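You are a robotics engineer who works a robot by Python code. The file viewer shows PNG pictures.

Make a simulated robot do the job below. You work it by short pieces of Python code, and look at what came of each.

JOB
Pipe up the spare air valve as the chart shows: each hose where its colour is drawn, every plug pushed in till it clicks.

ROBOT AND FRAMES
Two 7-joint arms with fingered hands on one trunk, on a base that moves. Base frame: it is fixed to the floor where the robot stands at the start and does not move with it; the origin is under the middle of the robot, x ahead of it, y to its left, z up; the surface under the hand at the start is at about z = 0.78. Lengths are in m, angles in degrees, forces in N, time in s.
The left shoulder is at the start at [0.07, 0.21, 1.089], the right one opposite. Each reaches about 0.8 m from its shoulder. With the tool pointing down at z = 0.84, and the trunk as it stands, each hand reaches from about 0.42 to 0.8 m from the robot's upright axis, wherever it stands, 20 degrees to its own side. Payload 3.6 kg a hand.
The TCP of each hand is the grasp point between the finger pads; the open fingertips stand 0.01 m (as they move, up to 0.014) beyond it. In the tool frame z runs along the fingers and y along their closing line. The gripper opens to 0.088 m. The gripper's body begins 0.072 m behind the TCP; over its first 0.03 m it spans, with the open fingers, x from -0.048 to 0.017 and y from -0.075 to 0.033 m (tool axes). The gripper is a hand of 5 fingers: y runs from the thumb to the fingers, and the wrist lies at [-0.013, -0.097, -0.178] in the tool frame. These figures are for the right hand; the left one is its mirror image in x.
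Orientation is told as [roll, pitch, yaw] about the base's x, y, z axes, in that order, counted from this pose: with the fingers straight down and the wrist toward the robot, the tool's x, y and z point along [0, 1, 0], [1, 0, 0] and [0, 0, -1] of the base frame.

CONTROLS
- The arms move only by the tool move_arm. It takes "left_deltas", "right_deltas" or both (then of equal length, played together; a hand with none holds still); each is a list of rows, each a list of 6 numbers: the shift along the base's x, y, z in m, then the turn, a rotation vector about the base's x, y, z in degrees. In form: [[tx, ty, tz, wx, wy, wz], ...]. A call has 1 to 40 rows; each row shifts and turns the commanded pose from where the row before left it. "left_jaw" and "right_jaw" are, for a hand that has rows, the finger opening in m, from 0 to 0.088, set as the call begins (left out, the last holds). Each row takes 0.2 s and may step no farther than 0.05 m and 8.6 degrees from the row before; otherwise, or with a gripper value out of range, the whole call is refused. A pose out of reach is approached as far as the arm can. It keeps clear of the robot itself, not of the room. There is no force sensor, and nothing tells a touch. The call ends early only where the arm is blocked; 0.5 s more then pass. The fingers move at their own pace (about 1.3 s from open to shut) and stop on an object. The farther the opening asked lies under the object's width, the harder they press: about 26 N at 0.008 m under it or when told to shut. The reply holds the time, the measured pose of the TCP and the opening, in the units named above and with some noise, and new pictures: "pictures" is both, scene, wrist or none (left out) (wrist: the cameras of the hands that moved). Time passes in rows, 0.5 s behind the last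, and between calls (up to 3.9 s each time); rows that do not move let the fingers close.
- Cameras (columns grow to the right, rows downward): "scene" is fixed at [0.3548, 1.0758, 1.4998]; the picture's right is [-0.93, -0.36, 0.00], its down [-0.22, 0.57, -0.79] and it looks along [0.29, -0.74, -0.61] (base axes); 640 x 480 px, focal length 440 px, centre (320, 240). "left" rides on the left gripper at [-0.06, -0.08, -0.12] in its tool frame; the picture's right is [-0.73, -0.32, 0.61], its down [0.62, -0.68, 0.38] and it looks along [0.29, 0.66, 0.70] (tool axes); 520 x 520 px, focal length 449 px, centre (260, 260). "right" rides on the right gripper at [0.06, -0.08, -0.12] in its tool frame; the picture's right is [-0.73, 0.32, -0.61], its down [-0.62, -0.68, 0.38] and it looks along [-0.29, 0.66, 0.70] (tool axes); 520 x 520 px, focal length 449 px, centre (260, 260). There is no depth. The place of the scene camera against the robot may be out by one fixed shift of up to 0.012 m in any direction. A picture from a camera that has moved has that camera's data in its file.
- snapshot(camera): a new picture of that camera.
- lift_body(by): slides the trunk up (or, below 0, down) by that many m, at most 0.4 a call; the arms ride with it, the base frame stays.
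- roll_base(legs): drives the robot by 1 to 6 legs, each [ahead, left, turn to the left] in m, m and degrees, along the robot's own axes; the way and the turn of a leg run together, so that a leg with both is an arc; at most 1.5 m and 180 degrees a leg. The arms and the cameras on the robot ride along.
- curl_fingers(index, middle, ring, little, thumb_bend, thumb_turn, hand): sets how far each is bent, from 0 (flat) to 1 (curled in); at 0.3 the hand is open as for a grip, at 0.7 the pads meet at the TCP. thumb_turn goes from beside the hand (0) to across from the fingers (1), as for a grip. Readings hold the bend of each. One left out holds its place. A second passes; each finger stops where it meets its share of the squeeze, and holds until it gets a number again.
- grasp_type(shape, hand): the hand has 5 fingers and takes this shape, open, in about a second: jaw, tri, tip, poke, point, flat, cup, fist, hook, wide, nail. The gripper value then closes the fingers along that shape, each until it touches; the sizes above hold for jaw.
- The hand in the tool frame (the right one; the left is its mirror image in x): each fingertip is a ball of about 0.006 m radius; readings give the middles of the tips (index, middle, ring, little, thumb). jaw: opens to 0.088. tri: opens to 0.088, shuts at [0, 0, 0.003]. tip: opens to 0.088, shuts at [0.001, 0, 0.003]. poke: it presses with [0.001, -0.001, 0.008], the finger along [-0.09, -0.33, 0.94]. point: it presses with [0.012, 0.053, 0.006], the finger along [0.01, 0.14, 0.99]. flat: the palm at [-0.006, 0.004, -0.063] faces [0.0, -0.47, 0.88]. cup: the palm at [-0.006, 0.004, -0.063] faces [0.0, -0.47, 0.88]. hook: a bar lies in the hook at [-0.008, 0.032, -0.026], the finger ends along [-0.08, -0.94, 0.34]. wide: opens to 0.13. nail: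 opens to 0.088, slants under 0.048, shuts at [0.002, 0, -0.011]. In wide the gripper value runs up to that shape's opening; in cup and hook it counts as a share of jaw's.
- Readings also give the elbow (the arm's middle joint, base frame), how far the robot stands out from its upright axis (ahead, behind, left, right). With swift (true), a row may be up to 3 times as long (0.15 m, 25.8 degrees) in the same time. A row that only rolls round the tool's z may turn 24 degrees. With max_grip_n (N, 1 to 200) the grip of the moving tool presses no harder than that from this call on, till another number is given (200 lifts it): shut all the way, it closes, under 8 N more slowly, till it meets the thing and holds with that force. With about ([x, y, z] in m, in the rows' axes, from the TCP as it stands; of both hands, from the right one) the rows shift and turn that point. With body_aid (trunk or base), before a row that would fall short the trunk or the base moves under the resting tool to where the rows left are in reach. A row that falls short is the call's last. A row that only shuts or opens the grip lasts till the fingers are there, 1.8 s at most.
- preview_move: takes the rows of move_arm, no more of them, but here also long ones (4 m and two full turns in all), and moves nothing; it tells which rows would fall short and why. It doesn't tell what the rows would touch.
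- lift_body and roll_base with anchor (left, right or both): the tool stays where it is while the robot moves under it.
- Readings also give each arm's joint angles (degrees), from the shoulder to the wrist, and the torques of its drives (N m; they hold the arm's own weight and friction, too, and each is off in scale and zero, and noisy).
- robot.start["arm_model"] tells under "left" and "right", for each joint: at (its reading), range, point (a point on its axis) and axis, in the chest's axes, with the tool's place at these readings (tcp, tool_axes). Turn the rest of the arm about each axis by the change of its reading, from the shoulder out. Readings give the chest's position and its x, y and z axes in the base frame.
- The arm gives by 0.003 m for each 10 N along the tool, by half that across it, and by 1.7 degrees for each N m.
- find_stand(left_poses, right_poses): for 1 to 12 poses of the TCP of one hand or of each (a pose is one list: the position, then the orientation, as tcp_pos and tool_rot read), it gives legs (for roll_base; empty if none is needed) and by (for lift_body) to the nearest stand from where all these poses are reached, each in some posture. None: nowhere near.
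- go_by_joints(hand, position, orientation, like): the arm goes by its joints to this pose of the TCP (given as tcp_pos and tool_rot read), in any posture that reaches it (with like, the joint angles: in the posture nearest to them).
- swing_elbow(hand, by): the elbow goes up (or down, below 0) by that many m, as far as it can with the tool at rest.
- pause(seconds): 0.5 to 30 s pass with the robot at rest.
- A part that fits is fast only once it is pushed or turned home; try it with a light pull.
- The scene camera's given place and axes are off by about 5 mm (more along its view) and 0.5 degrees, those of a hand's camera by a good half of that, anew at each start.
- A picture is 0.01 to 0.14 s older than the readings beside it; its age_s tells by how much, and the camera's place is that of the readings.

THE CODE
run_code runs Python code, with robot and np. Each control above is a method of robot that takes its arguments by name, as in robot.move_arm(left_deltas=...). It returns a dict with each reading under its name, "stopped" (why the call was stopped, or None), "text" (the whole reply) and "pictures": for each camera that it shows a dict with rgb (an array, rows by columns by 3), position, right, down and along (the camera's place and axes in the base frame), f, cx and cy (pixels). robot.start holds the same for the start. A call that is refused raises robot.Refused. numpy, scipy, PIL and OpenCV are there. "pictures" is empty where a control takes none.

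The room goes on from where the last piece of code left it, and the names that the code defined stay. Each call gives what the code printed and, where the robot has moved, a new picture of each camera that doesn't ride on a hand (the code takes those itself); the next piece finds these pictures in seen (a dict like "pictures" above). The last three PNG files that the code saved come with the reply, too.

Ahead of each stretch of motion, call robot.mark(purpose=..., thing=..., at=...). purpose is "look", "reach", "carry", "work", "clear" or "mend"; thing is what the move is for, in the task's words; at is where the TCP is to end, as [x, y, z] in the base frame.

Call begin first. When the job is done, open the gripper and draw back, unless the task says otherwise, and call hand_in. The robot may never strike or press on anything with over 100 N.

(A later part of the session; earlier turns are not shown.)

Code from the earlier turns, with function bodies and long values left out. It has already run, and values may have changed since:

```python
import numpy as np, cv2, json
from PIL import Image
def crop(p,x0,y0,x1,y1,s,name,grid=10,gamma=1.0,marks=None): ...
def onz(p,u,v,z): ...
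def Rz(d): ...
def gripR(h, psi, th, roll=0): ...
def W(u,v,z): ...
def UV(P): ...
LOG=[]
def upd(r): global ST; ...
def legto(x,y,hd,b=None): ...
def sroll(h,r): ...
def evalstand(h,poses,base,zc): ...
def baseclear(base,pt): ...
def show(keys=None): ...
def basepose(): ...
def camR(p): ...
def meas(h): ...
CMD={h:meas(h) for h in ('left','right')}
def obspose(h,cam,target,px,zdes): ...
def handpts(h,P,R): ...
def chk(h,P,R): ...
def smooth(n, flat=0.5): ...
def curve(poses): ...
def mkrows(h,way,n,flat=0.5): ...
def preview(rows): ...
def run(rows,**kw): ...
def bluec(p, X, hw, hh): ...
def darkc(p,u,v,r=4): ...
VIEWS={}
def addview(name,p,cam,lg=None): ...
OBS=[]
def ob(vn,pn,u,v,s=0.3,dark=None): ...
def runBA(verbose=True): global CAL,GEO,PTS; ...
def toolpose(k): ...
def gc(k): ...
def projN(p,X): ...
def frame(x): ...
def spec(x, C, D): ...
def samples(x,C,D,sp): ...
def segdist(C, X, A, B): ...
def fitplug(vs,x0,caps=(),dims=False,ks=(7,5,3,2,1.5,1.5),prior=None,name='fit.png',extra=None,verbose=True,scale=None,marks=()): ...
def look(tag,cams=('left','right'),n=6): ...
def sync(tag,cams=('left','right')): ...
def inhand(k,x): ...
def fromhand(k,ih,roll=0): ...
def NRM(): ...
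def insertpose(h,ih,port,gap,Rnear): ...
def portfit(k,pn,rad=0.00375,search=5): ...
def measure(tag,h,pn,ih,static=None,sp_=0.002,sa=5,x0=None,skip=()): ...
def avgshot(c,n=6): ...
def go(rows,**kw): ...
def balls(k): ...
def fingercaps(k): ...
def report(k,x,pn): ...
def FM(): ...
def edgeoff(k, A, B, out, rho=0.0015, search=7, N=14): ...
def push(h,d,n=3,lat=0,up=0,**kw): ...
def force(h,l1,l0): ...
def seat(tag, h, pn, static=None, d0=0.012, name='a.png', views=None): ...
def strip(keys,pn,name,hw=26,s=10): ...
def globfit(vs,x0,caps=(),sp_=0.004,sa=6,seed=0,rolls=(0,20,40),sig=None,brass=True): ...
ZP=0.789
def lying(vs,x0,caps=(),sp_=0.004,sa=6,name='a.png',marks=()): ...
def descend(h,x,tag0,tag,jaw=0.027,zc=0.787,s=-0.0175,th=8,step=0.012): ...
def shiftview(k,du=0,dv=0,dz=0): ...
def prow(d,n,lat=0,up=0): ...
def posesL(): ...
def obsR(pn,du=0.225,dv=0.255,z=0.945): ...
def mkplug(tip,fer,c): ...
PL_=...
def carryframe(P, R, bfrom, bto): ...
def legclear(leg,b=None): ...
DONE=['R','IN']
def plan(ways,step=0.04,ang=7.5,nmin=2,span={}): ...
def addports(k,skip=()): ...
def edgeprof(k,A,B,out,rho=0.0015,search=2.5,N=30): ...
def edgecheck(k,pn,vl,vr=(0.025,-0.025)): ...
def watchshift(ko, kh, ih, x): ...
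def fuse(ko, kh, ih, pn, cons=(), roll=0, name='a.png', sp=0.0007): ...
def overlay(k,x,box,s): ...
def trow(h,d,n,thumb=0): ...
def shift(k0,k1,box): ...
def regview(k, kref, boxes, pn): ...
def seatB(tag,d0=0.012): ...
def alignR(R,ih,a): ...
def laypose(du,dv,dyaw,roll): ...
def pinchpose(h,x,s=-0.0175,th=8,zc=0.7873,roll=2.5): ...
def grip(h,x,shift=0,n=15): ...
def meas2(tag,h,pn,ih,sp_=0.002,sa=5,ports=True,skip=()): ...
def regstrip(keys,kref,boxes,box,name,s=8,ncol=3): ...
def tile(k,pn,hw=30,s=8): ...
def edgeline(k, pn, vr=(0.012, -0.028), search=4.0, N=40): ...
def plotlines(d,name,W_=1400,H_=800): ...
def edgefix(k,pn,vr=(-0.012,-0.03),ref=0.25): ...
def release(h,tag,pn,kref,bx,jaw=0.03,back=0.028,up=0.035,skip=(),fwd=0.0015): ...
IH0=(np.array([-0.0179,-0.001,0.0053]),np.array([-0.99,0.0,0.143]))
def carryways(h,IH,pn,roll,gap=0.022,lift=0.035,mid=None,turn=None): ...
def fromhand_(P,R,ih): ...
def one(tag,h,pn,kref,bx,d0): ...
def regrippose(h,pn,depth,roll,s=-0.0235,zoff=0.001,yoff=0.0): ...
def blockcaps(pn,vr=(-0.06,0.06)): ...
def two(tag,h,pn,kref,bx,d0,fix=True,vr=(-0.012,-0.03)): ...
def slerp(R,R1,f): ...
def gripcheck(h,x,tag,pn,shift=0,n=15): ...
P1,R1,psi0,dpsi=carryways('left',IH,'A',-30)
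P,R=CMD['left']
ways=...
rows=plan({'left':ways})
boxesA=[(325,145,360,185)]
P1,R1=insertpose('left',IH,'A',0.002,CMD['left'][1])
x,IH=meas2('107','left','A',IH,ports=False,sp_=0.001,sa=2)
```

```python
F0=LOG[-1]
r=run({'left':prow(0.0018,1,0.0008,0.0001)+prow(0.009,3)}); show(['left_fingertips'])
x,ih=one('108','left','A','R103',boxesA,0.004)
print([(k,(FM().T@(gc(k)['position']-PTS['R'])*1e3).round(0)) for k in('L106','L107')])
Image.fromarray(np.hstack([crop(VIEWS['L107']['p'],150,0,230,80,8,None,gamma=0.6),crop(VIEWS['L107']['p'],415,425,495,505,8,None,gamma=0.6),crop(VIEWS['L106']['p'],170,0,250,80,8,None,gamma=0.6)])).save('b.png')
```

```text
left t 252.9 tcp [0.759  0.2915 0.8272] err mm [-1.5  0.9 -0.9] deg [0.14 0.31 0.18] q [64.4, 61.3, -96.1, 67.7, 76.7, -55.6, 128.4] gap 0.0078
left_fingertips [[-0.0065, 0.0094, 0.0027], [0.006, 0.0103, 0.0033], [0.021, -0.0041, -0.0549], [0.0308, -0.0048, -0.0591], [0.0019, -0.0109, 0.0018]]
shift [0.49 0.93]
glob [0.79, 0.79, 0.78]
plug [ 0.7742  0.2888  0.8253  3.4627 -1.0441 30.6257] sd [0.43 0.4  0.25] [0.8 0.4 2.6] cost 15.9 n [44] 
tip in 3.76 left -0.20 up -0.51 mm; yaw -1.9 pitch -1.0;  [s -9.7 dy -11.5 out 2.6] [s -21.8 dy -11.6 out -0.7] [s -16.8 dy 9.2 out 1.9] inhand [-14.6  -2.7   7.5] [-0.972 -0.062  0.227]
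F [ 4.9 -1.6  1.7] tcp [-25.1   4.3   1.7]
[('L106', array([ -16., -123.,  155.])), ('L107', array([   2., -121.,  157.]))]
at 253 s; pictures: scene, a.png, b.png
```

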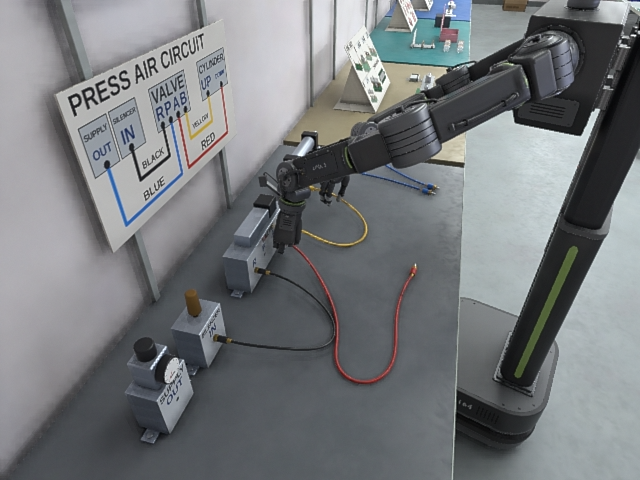

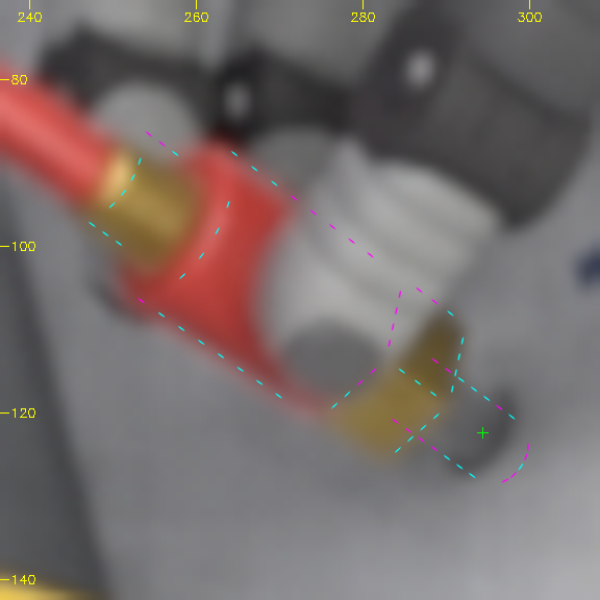

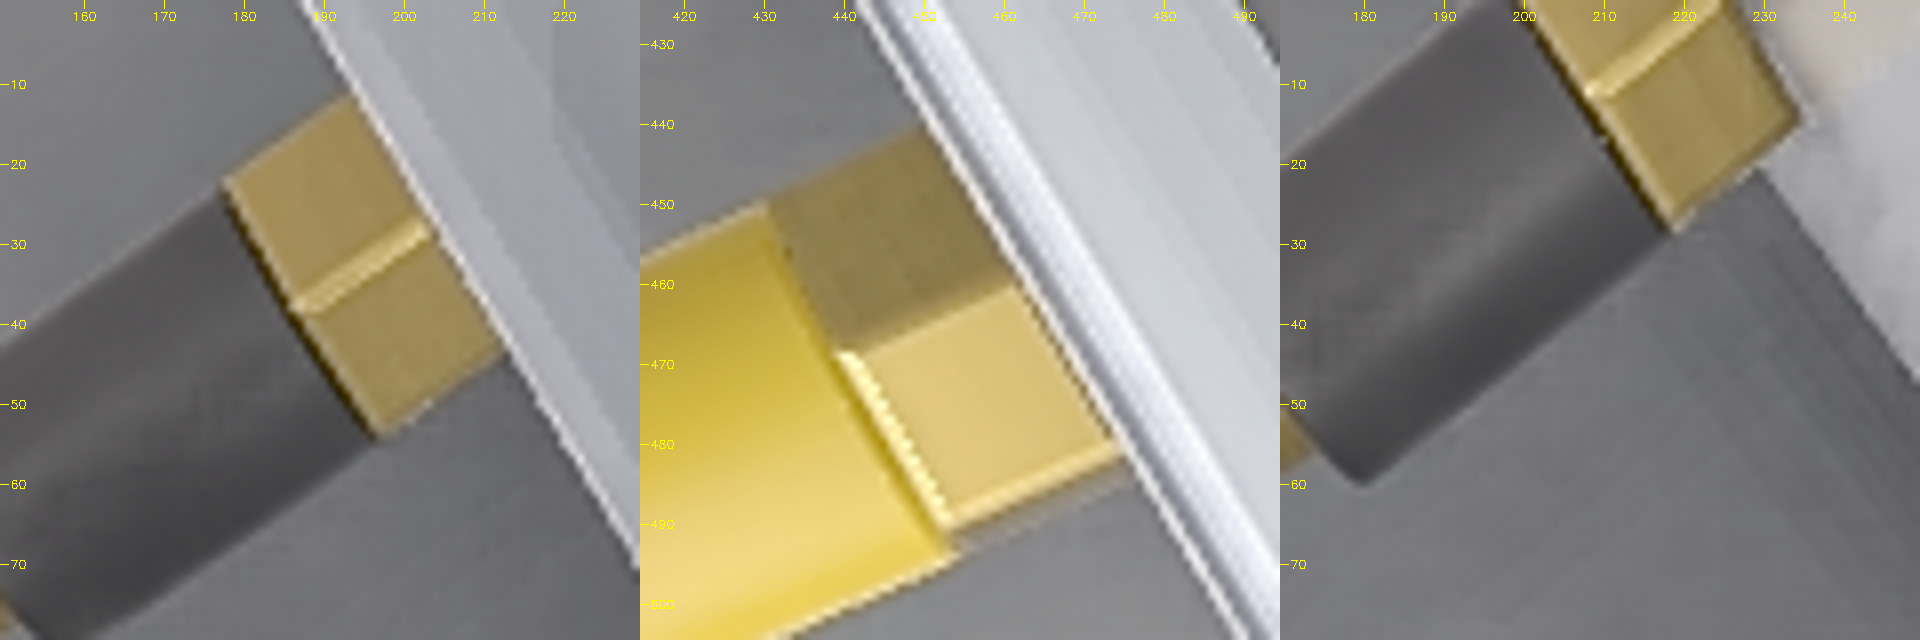

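```python
r=run({'left':trow('left',0.0088,3,thumb=0.0015)+[[0.]*6]+trow('left',-0.0065,2,thumb=-0.001)})
print(force('left',LOG[-1],F0).round(1)); show(['left_fingertips'])
x,ih=one('109','left','A','R103',boxesA,0.009)
d=(x[:3]-PTS['A'])@NRM()+0.014; assert 0.0072<d<0.012
Pg,Rg=regrippose('left','A',min(d,0.0092),-30,s=-0.024,zoff=0.0014); print((FM().T@(Pg-PTS['A'])*1e3).round(1))
robot.mark(purpose='work',thing='red plug in valve port A: take it further back to press it home',at=[float(v) for v in Pg])
rows=plan({'left':[(Pg,Rg)]},step=0.008,ang=5); rows['left']=[[0.]*6]+rows['left']
r=go(rows,left_jaw=0.021); show(['left_fingertips'])
x,ih=two('110','left','A','R103',boxesA,0.009)
```

```text
left t 254.4 tcp [0.7623 0.2908 0.8285] err mm [-0.5  0.4  0.1] deg [0.16 0.13 0.28] q [64.3, 60.8, -95.6, 66.8, 76.7, -55.8, 128.1] gap 0.0079
[ 3.  -1.6 -0.6]
left_fingertips [[-0.0056, 0.0095, 0.0029], [0.0073, 0.0102, 0.0029], [0.021, -0.0041, -0.0549], [0.0308, -0.0048, -0.0591], [0.002, -0.0101, 0.0019]]
shift [-0.73 -0.68]
glob [0.65, 0.65, 0.65]
plug [ 0.7797  0.2891  0.8256  5.3345 -0.1947 33.3237] sd [0.37 0.32 0.19] [0.7 0.6 3.5] cost 19.4 n [42] 
tip in 9.34 left 0.02 up -0.00 mm; yaw 0.0 pitch -0.2;  [s -11.8 dy -11.2 out 1.9] [s -24.5 dy -11.4 out -0.6] [s -18.7 dy 8.7 out 1.6] inhand [-16.3  -2.2   7.2] [-0.979 -0.04   0.201]
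F [ 3.  -1.6 -0.6] tcp [-21.9   3.3   3. ]
[-29.    0.7   1.2]
left t 256.9 tcp [0.7554 0.2854 0.8259] err mm [-0.1 -2.1 -0.8] deg [ 0.22 -0.15  0.47] q [64.3, 61.0, -95.6, 67.7, 77.3, -56.8, 124.6] gap 0.0218
left_fingertips [[-0.0073, 0.0171, 0.0025], [0.0076, 0.0158, 0.0031], [0.0214, -0.005, -0.0468], [0.0306, -0.0067, -0.0523], [0.0012, -0.0168, 0.0016]]
shift [-0.46 -0.03] edge 0.2
glob [1.8, 1.75, 1.68]
tip in 9.41 left 0.49 up 0.36 mm; yaw 1.7 pitch 0.9;  [s -17.5 dy -16.6 out -0.9] [s -32.2 dy -15.5 out -3.2] [s -26.5 dy 17.2 out -1.1] inhand [-25.    0.7   3.6] [-0.993  0.014  0.117]
F [-1.2  0.5  1.8] tcp [-29.3  -1.4   0.4]
at 257 s; pictures: scene, a.png
```

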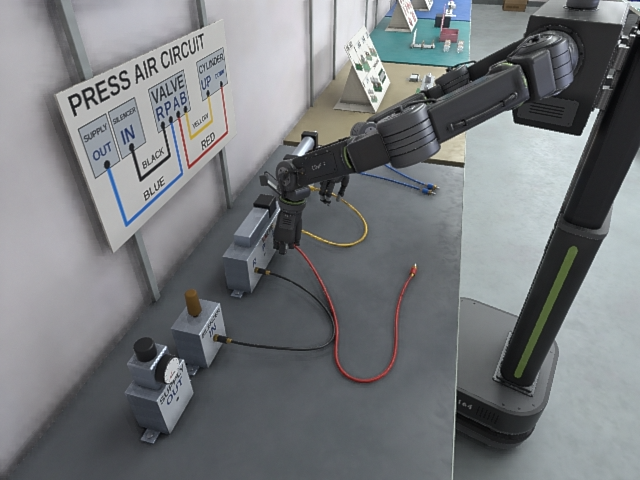

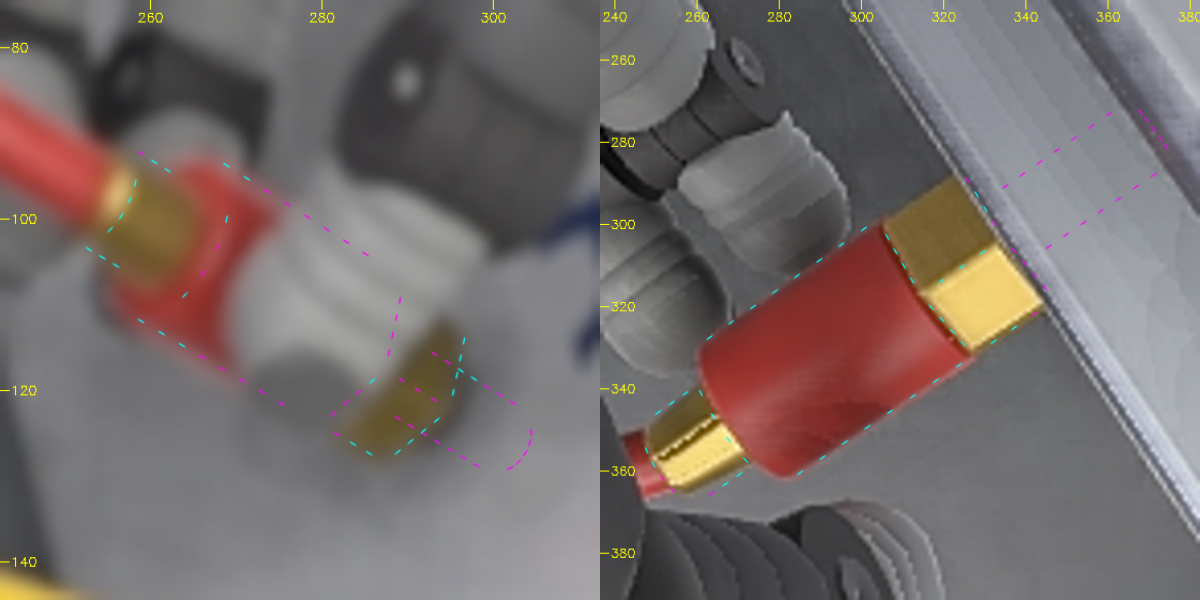

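```python
F0=LOG[-1]
r=run({'left':prow(0.0015,1,0.0003,0.0003)})
r=run({'left':[[0.]*6]},left_jaw=0.0,max_grip_n=26); show(['left_fingertips']); print(force('left',LOG[-1],F0).round(1))
robot.mark(purpose='work',thing='red plug in valve port A: press till it clicks',at=[float(v) for v in CMD['left'][0]+NRM()*0.018])
r=run({'left':trow('left',0.018,6,thumb=0.002)}); show(['left_fingertips'])
x,ih=two('111','left','A','R103',boxesA,0.014)
```

```text
left t 257.5 tcp [0.7563 0.2881 0.8272] err mm [-0.6  0.1  0.2] deg [ 0.21 -0.07  0.42] q [64.4, 60.9, -95.5, 67.3, 77.4, -57.0, 124.2] gap 0.0218
left t 259.2 tcp [0.7543 0.2882 0.826 ] err mm [-2.6  0.2 -1. ] deg [0.29 0.12 0.52] q [64.3, 60.9, -95.6, 67.3, 77.4, -57.0, 124.3] gap 0.0077
left_fingertips [[-0.0085, 0.0114, 0.0032], [0.0056, 0.0079, 0.0028], [0.0211, -0.0048, -0.0525], [0.0299, -0.0066, -0.0573], [-0.0007, -0.0099, 0.0023]]
[ 2.7 -1.9  1.6]
left t 260.7 tcp [0.7639 0.2902 0.8261] err mm [-11.1   2.3  -1.9] deg [0.21 0.89 0.47] q [64.2, 57.8, -94.6, 61.3, 79.6, -58.1, 120.4] gap 0.0056
left_fingertips [[-0.0096, 0.0102, 0.0036], [0.0087, 0.0081, 0.0031], [0.0212, -0.0039, -0.0551], [0.0311, -0.0046, -0.0595], [0.0017, -0.009, 0.0006]]
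shift [-0.03  4.23] edge 0.25
glob [1.68, 1.67, 1.66]
tip in 14.65 left 0.66 up -1.05 mm; yaw -1.7 pitch -2.1;  [s -12.3 dy -10.9 out -1.4] [s -30.3 dy -8.5 out -4.1] [s -23.5 dy 8.5 out -0.4] inhand [-21.7  -1.    4.4] [-0.984 -0.021  0.176]
F [26.9 -3.3  3.1] tcp [-20.3   2.6   0.6]
at 261 s; pictures: scene, a.png
```

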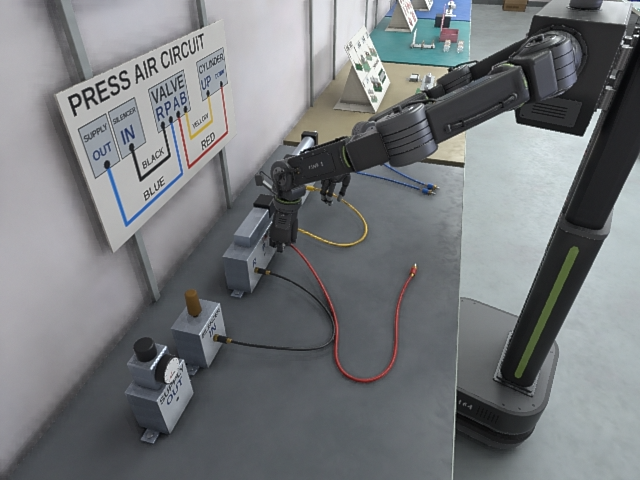

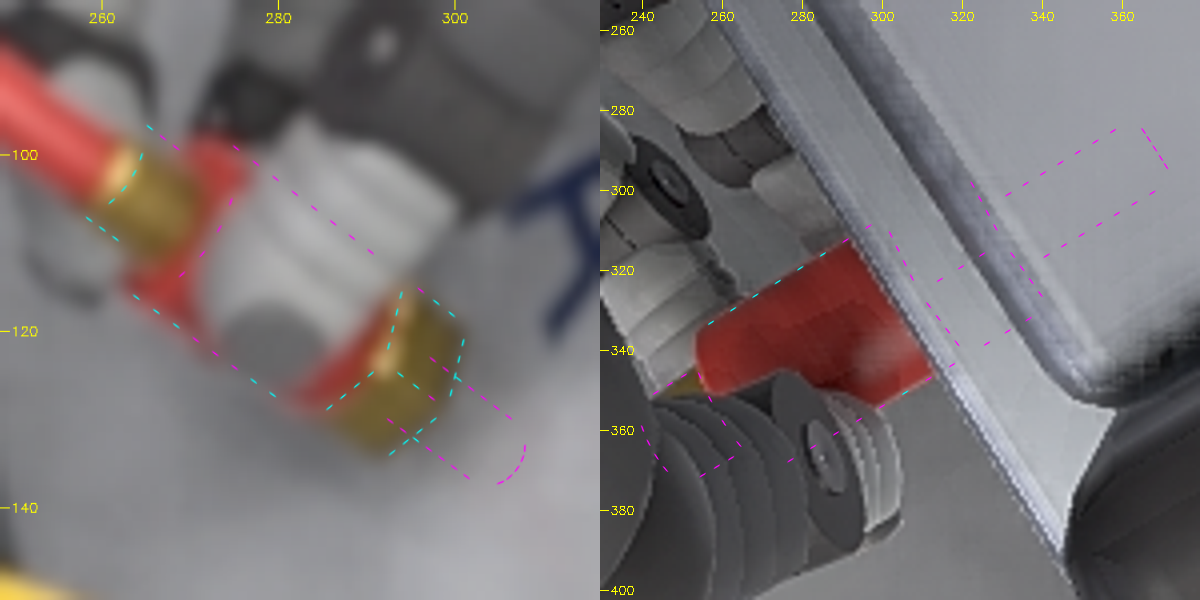

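```python
robot.mark(purpose='work',thing='red plug in valve port A: light pull check',at=[float(v) for v in CMD['left'][0]-NRM()*0.0155])
r=run({'left':trow('left',-0.0158,5,thumb=-0.002)})
x,ih=two('112','left','A','R103',boxesA,0.014)
assert (x[:3]-PTS['A'])@NRM()>-0.0008
r=run({'left':trow('left',0.0025,1)})
release('left','113','A','R103',boxesA,skip=DONE+['A'],back=0.022); DONE.append('A')
Image.fromarray(np.hstack([tile('L91','B',30,10),tile('L113','A',30,10)])).save('b.png'); Image.fromarray(VIEWS['L113']['p']['rgb']).save('c.png')
```

```text
left t 262.0 tcp [0.7621 0.2873 0.8264] err mm [ 3.  -0.9 -0.6] deg [0.3  0.03 0.37] q [64.0, 60.3, -94.6, 65.8, 77.8, -57.3, 123.1] gap 0.0052
shift [-0.94 -1.92] edge 0.45
glob [1.72, 1.7, 1.7]
tip in 13.34 left -0.96 up -0.74 mm; yaw -1.7 pitch -1.4;  [s -12.2 dy -10.7 out -1.8] [s -30.1 dy -6.8 out -3.7] [s -22.5 dy 9.1 out -0.8] inhand [-23.   -0.3   5.1] [-0.984 -0.019  0.176]
F [-0.4 -3.9 -0.7] tcp [-22.4  -0.1   0.9]
left t 262.4 tcp [0.7621 0.2873 0.8265] err mm [ 0.5 -1.1 -0.5] deg [0.3  0.03 0.37] q [63.9, 60.1, -94.5, 65.5, 77.9, -57.3, 122.9] gap 0.0051
left t 264.7 tcp [0.7343 0.302  0.8586] err mm [ 1.1 -1.1  1.6] deg [ 0.12 -0.16 -0.03] q [65.5, 68.8, -93.7, 77.2, 75.7, -59.8, 125.5] gap 0.0309
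L113 P [331.4  183.13] off [-3.95  2.19] res 0.122 con 1.2
glob [1.79, 1.78, 1.75]
plug [ 0.7858  0.29    0.8247  4.9889 -2.2448 36.7614] sd [0.06 0.08 0.21] [0.2 0.5 1.4] cost 50.5 n [46, 67] 
tip in 15.45 left 0.25 up -1.44 mm; yaw -0.3 pitch -2.2;  [s -41.9 dy -20.5 out 33.2] [s -57.3 dy -20.2 out 30.6] [s -50.5 dy 23.7 out 32.6] inhand [-43.5   2.3  43.9] [-0.984  0.016  0.178]
cam [ -7.  12. 186.]
at 265 s; pictures: scene, a.png, b.png, c.png
```

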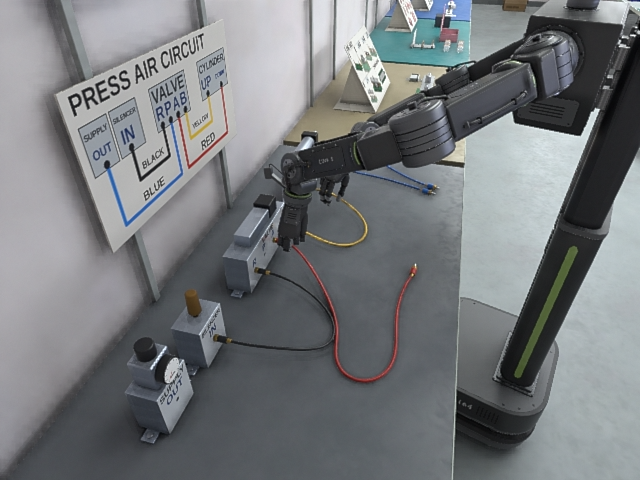

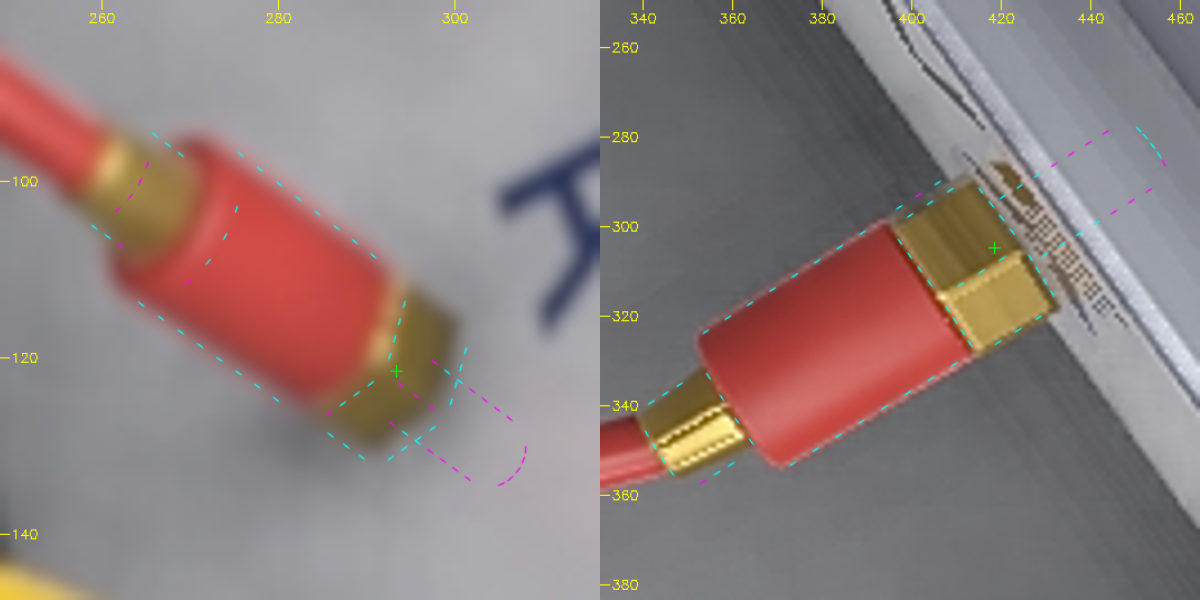

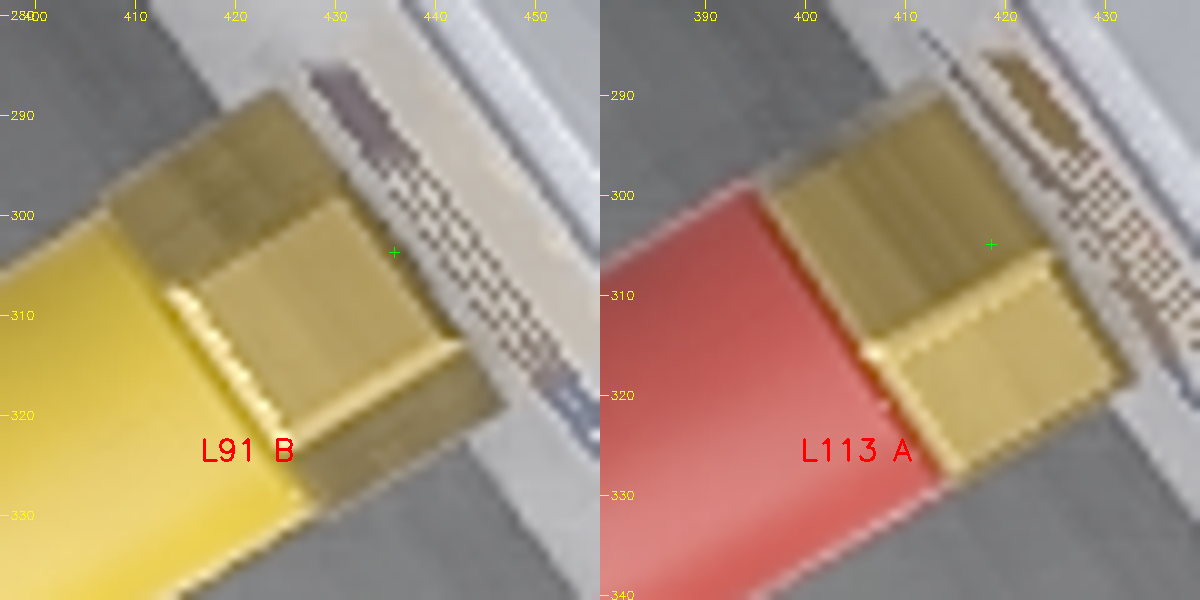

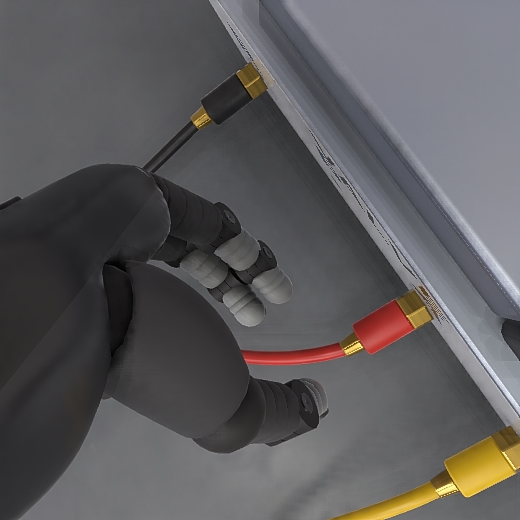

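```python
OBS[:]=[o for o in OBS if not(o[0]=='L113')]; VIEWS['L113'].pop('adj',None); runBA(False)
print(edgefix('L113','A',vr=(-0.012,-0.03),ref=0.0) if False else '')
Image.fromarray(np.hstack([tile('L113','R',24,12),tile('L113','A',24,12),crop(VIEWS['L113']['p'],472,415,520,463,12,None,gamma=0.6)])).save('b.png')
print([(pn,(FM().T@(gc('L113')['position']-PTS[pn])*1e3).round(0)) for pn in('R','A','B')])
for pn in('R','A','B'):
    caps=fingercaps('L113'); x0=np.r_[PTS[pn],GEO[1],0,0]
    g=globfit(['L113'],x0,caps=caps,sig=[0.001,0.001,0.0002,3,1]); xs=fitplug(['L113'],g,caps=caps,name=None,ks=(2,1.5),prior=[.02,.02,.0002,20,1,60],verbose=False)
    print(pn,(FM().T@(xs[:3]-PTS[pn])*1e3).round(2),xs[3:].round(1))
```

```text
[('R', array([  -8., -108.,  186.])), ('A', array([ -8.,  12., 186.])), ('B', array([ -8.,  72., 186.]))]
glob [1.02, 0.97, 0.97]
R [-0.16 -0.2  -0.07] [ 4.4 -0.6  3.3]
glob [1.02, 1.0, 0.97]
A [-0.1   0.06 -0.02] [ 4.3  0.  40. ]
glob [0.82, 0.77, 0.77]
B [-0.09 -0.39 -0.16] [ 5.2  1.4 -1.4]
at 265 s; pictures: b.png
```

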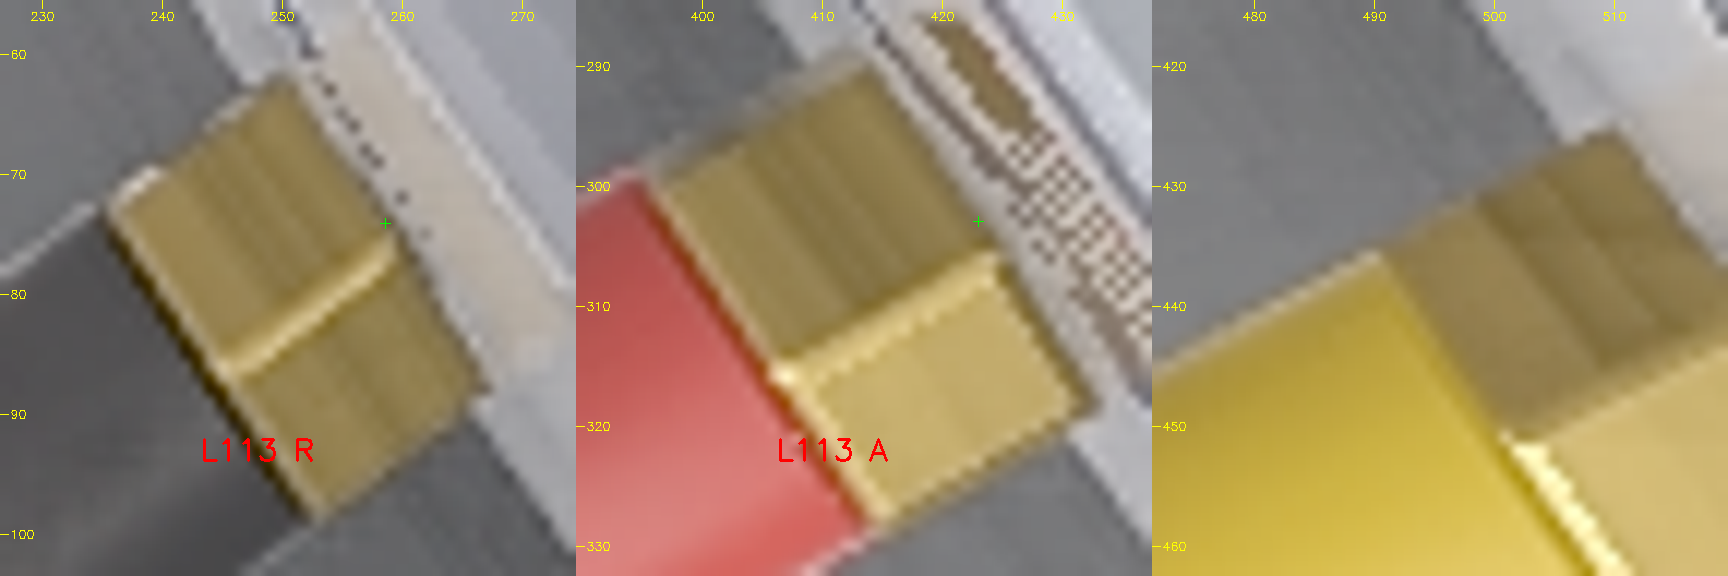

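```python
addview('S5',avgshot('scene'),'scene'); c=gc('S5')
crop(VIEWS['S5']['p'],380,240,450,320,10,'a.png',gamma=0.8,marks=projN(c,np.array([PL_['R2'][:3]])))
Po,Ro=obsR('DOWN',du=0.215,dv=0.245,z=0.945); hp=handpts('right',Po,Ro); print(hp,chk('right',Po,Ro))
k='S0'; c0=gc(k)
crop(VIEWS[k]['p'],280,60,480,210,6,'b.png',gamma=0.8,grid=20,marks=projN(c0,np.array([W(*v) for v in hp.values()])))
for px in[(372,135),(405,132),(405,120),(378,120),(283,143),(463,163)]: print(px,UV(onz(c0,*px,0.80)).round(3))
```

```text
{'tcp': [0.699, -0.391, 0.844], 'thumb': [0.674, -0.433, 0.834], 'index': [0.72, -0.347, 0.851], 'little': [0.752, -0.372, 0.87], 'knuck': [0.702, -0.364, 0.9], 'wrist': [0.638, -0.505, 1.001], 'cam': [0.592, -0.444, 0.945]} (array([ 66.,  27., -96.,  46., -38.,  45.,  90.]), np.float64(0.0), 36, array([ 0.38, -0.5 ,  1.14]))
(372, 135) [ 0.684 -0.544  0.8  ]
(405, 132) [ 0.565 -0.606  0.8  ]
(405, 120) [ 0.579 -0.727  0.8  ]
(378, 120) [ 0.686 -0.698  0.8  ]
(283, 143) [ 0.99  -0.387  0.8  ]
(463, 163) [ 0.344 -0.397  0.8  ]
at 265 s; pictures: a.png, b.png
```

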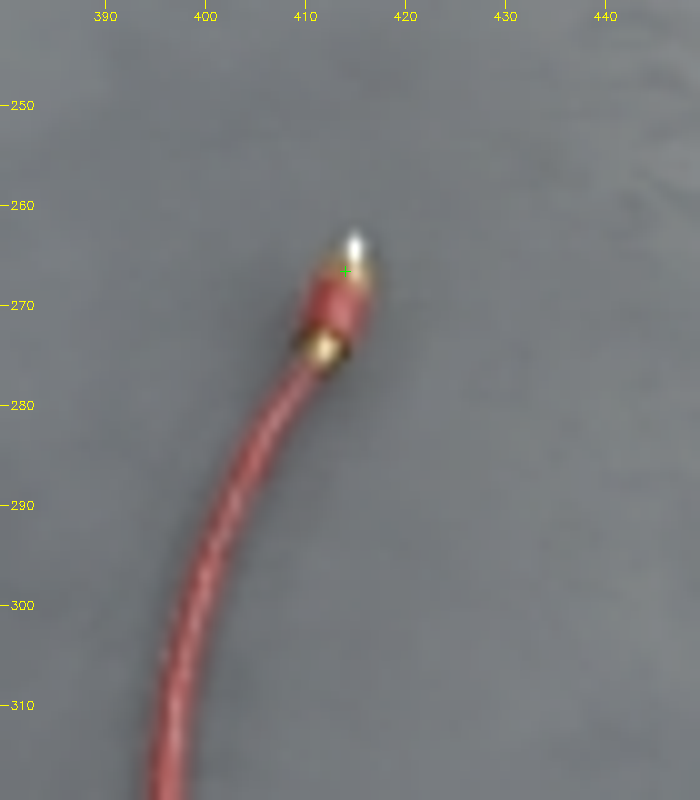

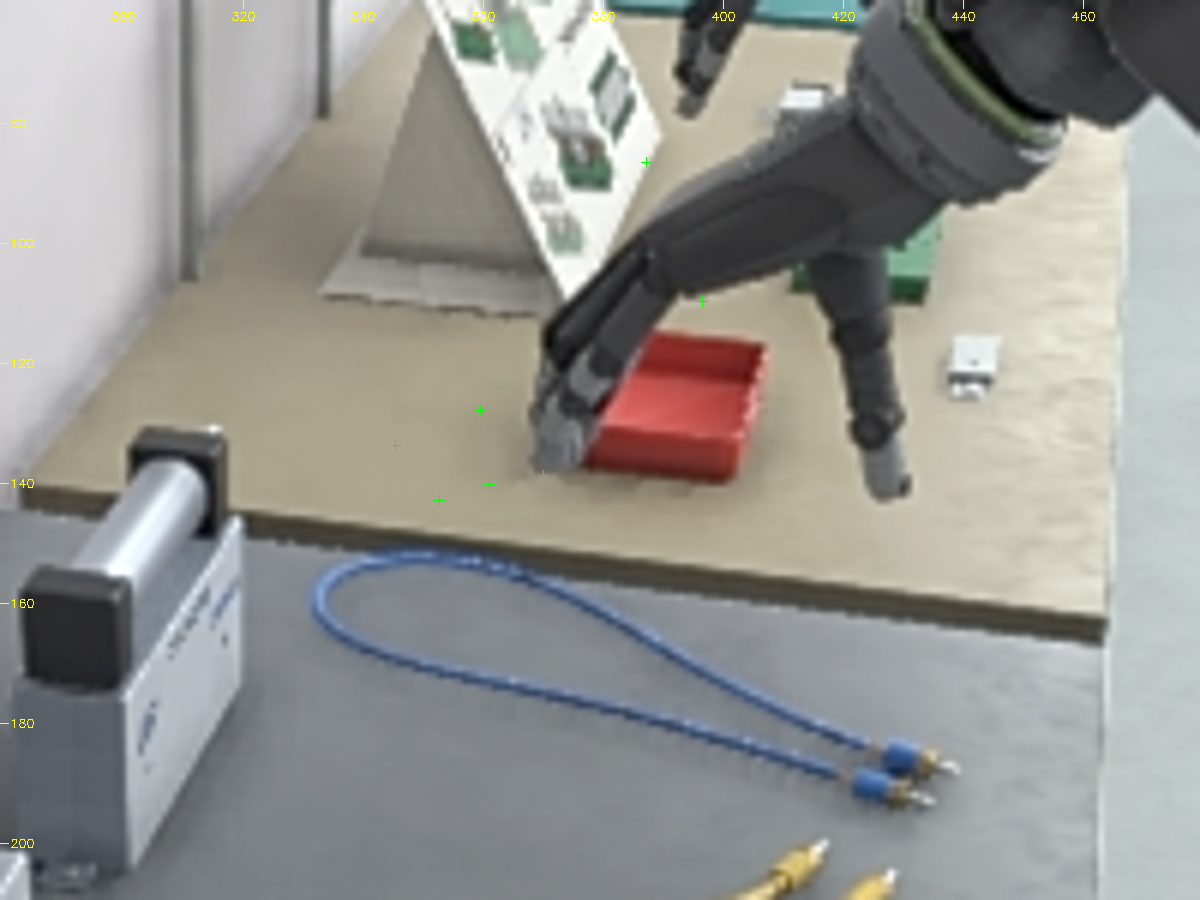

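```python
sync('113',('left',)); CMD['right']=toolpose('R103')
xr=PL_['R2'].copy(); xr[2]=ZP
Pg,Rg=pinchpose('left',xr,s=-0.0178,zc=0.7874); Pa=Pg+[0,0,0.045]
Po,Ro=obsR('DOWN',du=0.215,dv=0.245,z=0.95)
print(chk('left',Pa,Rg),chk('left',Pg,Rg))
for roll in(-30,-40,-50):
    Pi,Ri=insertpose('left',IH0,'DOWN',-0.02,gripR('left',GEO[1],8,roll)); print(roll,chk('left',Pi,Ri),handpts('left',Pi,Ri))
P,R=CMD['left']; Pr,Rr=CMD['right']
rows=plan({'left':[(P+[-0.07,-0.01,0.015],slerp(R,Rg,0.22)),(Pa,Rg)],'right':[(Pr+[0,-0.04,0.028],slerp(Rr,Ro,0.1)),(Po+[0,0.1,0.025],slerp(Rr,Ro,0.8)),(Po,Ro)]}); print(len(rows['left']))
print(robot.preview_move(left_deltas=rows['left'],right_deltas=rows['right'])['text'])
```

```text
(array([  6.,  96., -89., 130., -49., -47., 143.]), np.float64(0.0), 14, array([0.37, 0.38, 1.26])) (array([-11.,  88., -73., 122., -51., -47., 143.]), np.float64(0.0), 22, array([0.37, 0.38, 1.22]))
-30 (array([ 67.,  -6., -94.,  15.,  75., -68., 137.]), np.float64(0.0), 13, array([ 0.53, -0.05,  1.14])) {'tcp': [0.795, -0.197, 0.827], 'thumb': [0.794, -0.241, 0.851], 'index': [0.8, -0.155, 0.802], 'little': [0.757, -0.15, 0.813], 'knuck': [0.798, -0.141, 0.854], 'wrist': [0.756, -0.193, 1.027], 'cam': [0.837, -0.203, 0.978]}
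-40 (array([ 57.,   5., -58.,  36.,  46., -72., 138.]), np.float64(0.0), 9, array([0.53, 0.01, 1.1 ])) {'tcp': [0.795, -0.196, 0.827], 'thumb': [0.794, -0.235, 0.858], 'index': [0.8, -0.16, 0.794], 'little': [0.757, -0.153, 0.804], 'knuck': [0.798, -0.137, 0.843], 'wrist': [0.756, -0.159, 1.023], 'cam': [0.837, -0.176, 0.976]}
-50 (array([ 54.,  11., -59.,  43.,  55., -65., 136.]), np.float64(0.0), 16, array([0.53, 0.05, 1.09])) {'tcp': [0.795, -0.196, 0.826], 'thumb': [0.794, -0.229, 0.864], 'index': [0.8, -0.166, 0.788], 'little': [0.757, -0.157, 0.797], 'knuck': [0.798, -0.135, 0.832], 'wrist': [0.757, -0.125, 1.013], 'cam': [0.837, -0.15, 0.97]}
18
every row is in reach
left fingertips at the last pose, as now bent (base frame): [[0.453, 0.232, 0.834], [0.453, 0.246, 0.832], [0.424, 0.267, 0.878], [0.423, 0.277, 0.882], [0.41, 0.239, 0.832]]
right fingertips at the last pose, as now bent (base frame): [[0.735, -0.301, 0.848], [0.749, -0.307, 0.848], [0.744, -0.343, 0.892], [0.752, -0.349, 0.898], [0.724, -0.34, 0.842]]
at 265 s; pictures: scene
```

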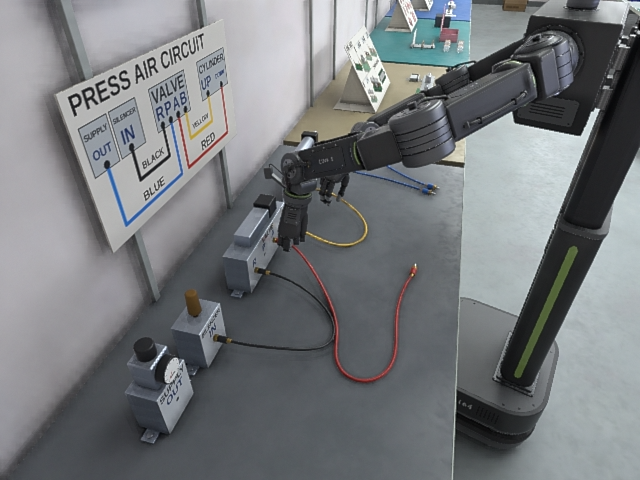

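```python
robot.mark(purpose='reach',thing='second plug of the red hose',at=[float(v) for v in Pg])
r=go(rows,left_jaw=0.027)
look('114'); x=lying(['L114'],xr,caps=fingercaps('L114'),marks=balls('L114'))
addports('R114',skip=DONE); runBA(False)
Image.fromarray(np.hstack([VIEWS[k]['p']['rgb'] for k in('L114','R114')])).save('b.png')
```

```text
left t 269.6 tcp [0.4328 0.239  0.8345] err mm [ 0.2 -1.  -0.9] deg [-0.2  -0.1  -0.01] q [49.4, 99.0, -129.8, 130.5, -48.3, -42.3, 137.2] gap 0.025
right t 269.6 tcp [ 0.7314 -0.3225  0.8472] err mm [-1.6 -0.3 -0.5] deg [-0.11 -0.22 -0.06] q [54.5, 26.8, -66.3, 49.1, -70.1, 52.4, 101.3] gap 0.031
glob [1.19, 1.14, 1.09]
plug [  0.431    0.2213   0.789  -90.0267   0.9197 -10.6481] sd [0.11 0.07 0.2 ] [0.3 0.4 1.3] cost 8.0 n [53] 
R114 DOWN [295.82 123.36] off [-0.57 -0.92] res 0.057 con 0.77
at 270 s; pictures: scene, a.png, b.png
```

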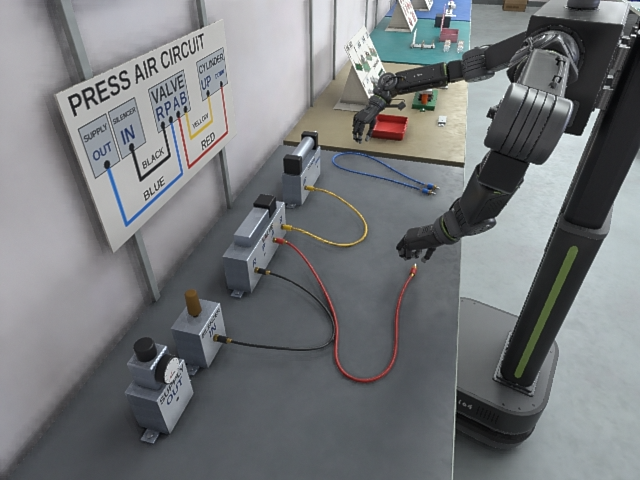

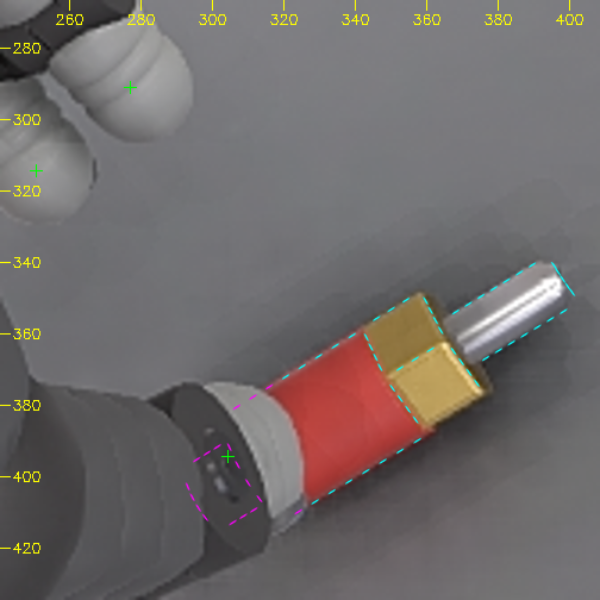

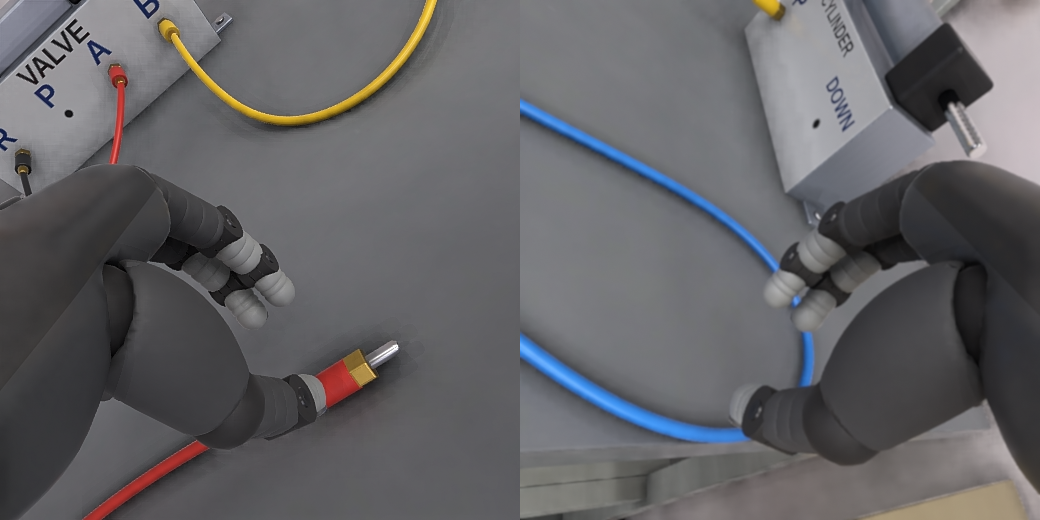

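```python
x=descend('left',x,'114','115',jaw=0.027,zc=0.7874,s=-0.0178); show(['left_fingertips'])
```

```text
left t 271.2 tcp [0.4309 0.2389 0.792 ] err mm [-1.  -0.6  1.6] deg [ 0.4  -0.3   0.35] q [47.0, 88.4, -132.8, 122.5, -51.5, -49.0, 144.5] gap 0.025
glob [1.17, 1.09, 1.09]
plug [  0.4326   0.2219   0.7871 -90.1739   0.7927  -8.9504] sd [0.42 0.18 0.62] [0.4 0.5 1.1] cost 21.0 n [73] 
tip in -357.88 left -168.84 up -38.25 mm; yaw -95.5 pitch 0.8;  [s -10.7 dy -18.8 out 2.3] [s -24.6 dy -17.8 out 0.8] [s -17.1 dy 21.7 out 2.3] inhand [-17.2   1.4   7.3] [-0.993 -0.008  0.119]
ball z [np.float64(0.7902), np.float64(0.7885), np.float64(0.7881)]
left_fingertips [[-0.007, 0.0203, 0.0038], [0.007, 0.0194, 0.0036], [0.0213, -0.0059, -0.0452], [0.0305, -0.0063, -0.052], [-0.0003, -0.0202, 0.003]]
at 271 s; pictures: scene, a.png
```

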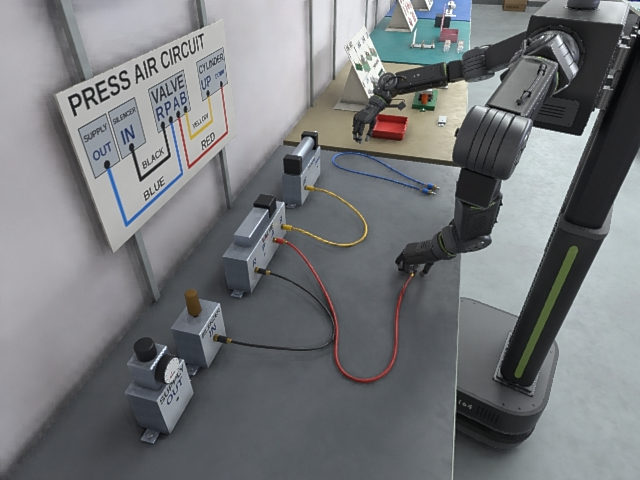

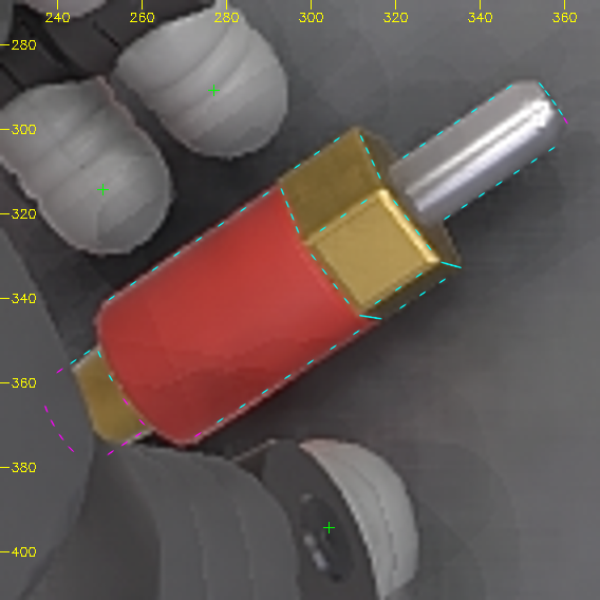

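```python
x[2]=0.7885
x,IH=gripcheck('left',x,'116','DOWN')
P1,R1,psi0,dpsi=carryways('left',IH,'DOWN',-50); P,R=CMD['left']; print(P1,psi0,dpsi)
for nm,w in dict(a=[((0.47,0.08),0.15,-8),((0.55,-0.06),0.5,-25),((0.66,-0.115),0.88,-43)],b=[((0.48,0.08),0.12,-8),((0.57,-0.05),0.45,-28),((0.67,-0.11),0.85,-45)]).items():
    ways=[(P+[0.002,-0.006,0.035],gripR('left',psi0+1,8,1))]+[(np.array([*p,0.85]),gripR('left',psi0+f*dpsi,8,ro)) for p,f,ro in w]+[(P1,R1)]
    rows=plan({'left':ways}); print(nm,len(rows['left']),robot.preview_move(left_deltas=rows['left'])['text'].split('\n')[0]); globals()['rows_'+nm]=rows
    print(robot.preview_move(left_deltas=rows['left']+prow(0.048,3))['text'].split('\n')[0]) if len(rows['left'])<37 else None
```

```text
left t 272.9 tcp [0.4312 0.2389 0.7919] err mm [-0.7 -0.6  1.5] deg [ 0.4  -0.3   0.35] q [47.0, 88.4, -132.8, 122.5, -51.4, -49.0, 144.4] gap 0.01
left_fingertips [[-0.0065, 0.0102, 0.0028], [0.0079, 0.0103, 0.0031], [0.022, -0.0063, -0.0509], [0.0303, -0.0072, -0.0559], [0.0001, -0.0114, 0.0023]]
left_bend [0.67, 0.67, 0.99, 1.0, 0.65, 1.0]
glob [1.2, 1.06, 1.05]
plug [  0.4312   0.2226   0.787  -88.6597  -1.3043   0.3559] sd [0.52 0.13 0.75] [0.7 0.8 1.3] cost 7.5 n [50] 
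tip in -358.84 left 362.60 up -38.81 mm; yaw -94.0 pitch -1.3;  [s -10.4 dy -10.7 out 2.7] [s -24.5 dy -11.1 out 0.2] [s -17.3 dy 10.8 out 2.2] inhand [-16.5  -0.3   7.2] [-0.988  0.017  0.156]
[ 0.7689 -0.1203  0.8279] -88.6596708817084 93.97846845565499
a 29 every row is in reach
every row is in reach
b 29 every row is in reach
every row is in reach
at 273 s; pictures: scene, a.png
```

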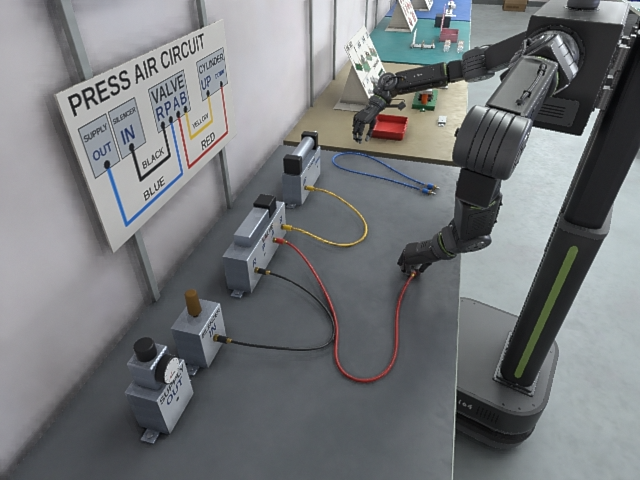

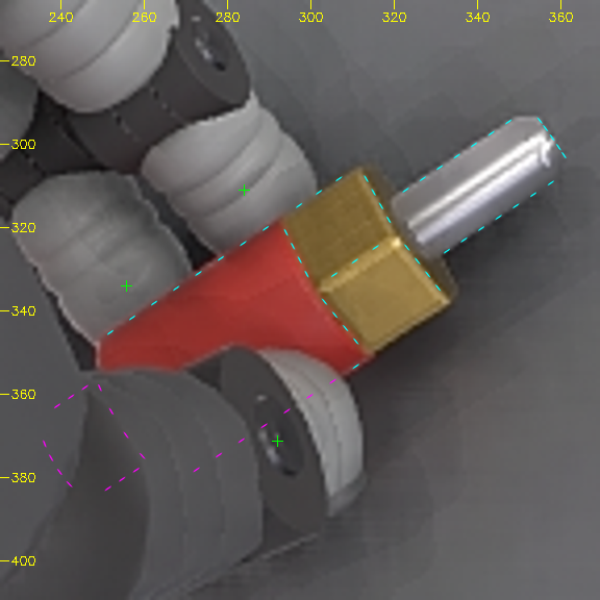

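```python
robot.mark(purpose='carry',thing='red plug to cylinder port DOWN',at=[float(v) for v in P1])
r=go(rows_a); show(['left_fingertips'])
boxesD=[(255,175,300,200),(380,90,425,165),(420,85,470,160)]
look('117'); print(regview('R117','R114',boxesD,'DOWN'))
x,IH=meas2('117','left','DOWN',IH,ports=True,skip=DONE)
Image.fromarray(np.hstack([VIEWS[k]['p']['rgb'] for k in('L117','R117')])).save('b.png')
```

```text
left t 280.1 tcp [ 0.7686 -0.1205  0.8256] err mm [-0.3 -0.2 -2.3] deg [ 0.02 -0.61 -0.17] q [63.8, 23.1, -91.7, 65.0, 70.7, -54.0, 157.6] gap 0.0087
left_fingertips [[-0.0072, 0.0085, 0.0033], [0.0068, 0.0098, 0.0026], [0.0213, -0.0041, -0.0549], [0.0317, -0.0044, -0.0603], [0.0009, -0.0111, 0.0019]]
[-0.1467 -0.9933]
L117 DOWN [413.   260.15] off [-1.02 -2.35] res 0.108 con 0.57
glob [1.93, 1.91, 1.81]
plug [ 0.7869 -0.1264  0.8244  0.2534  3.2885 12.329 ] sd [0.07 0.06 0.12] [0.2 0.4 1.1] cost 40.4 n [60, 49] 
tip in -22.12 left -5.37 up -0.17 mm; yaw -5.1 pitch 3.3;  [s -10.9 dy -10.6 out 4.1] [s -24.9 dy -10.8 out 2.2] [s -17.7 dy 9.5 out 4.2] inhand [-16.3  -2.9   9.5] [-0.979 -0.074  0.19 ]
at 280 s; pictures: scene, a.png, b.png
```

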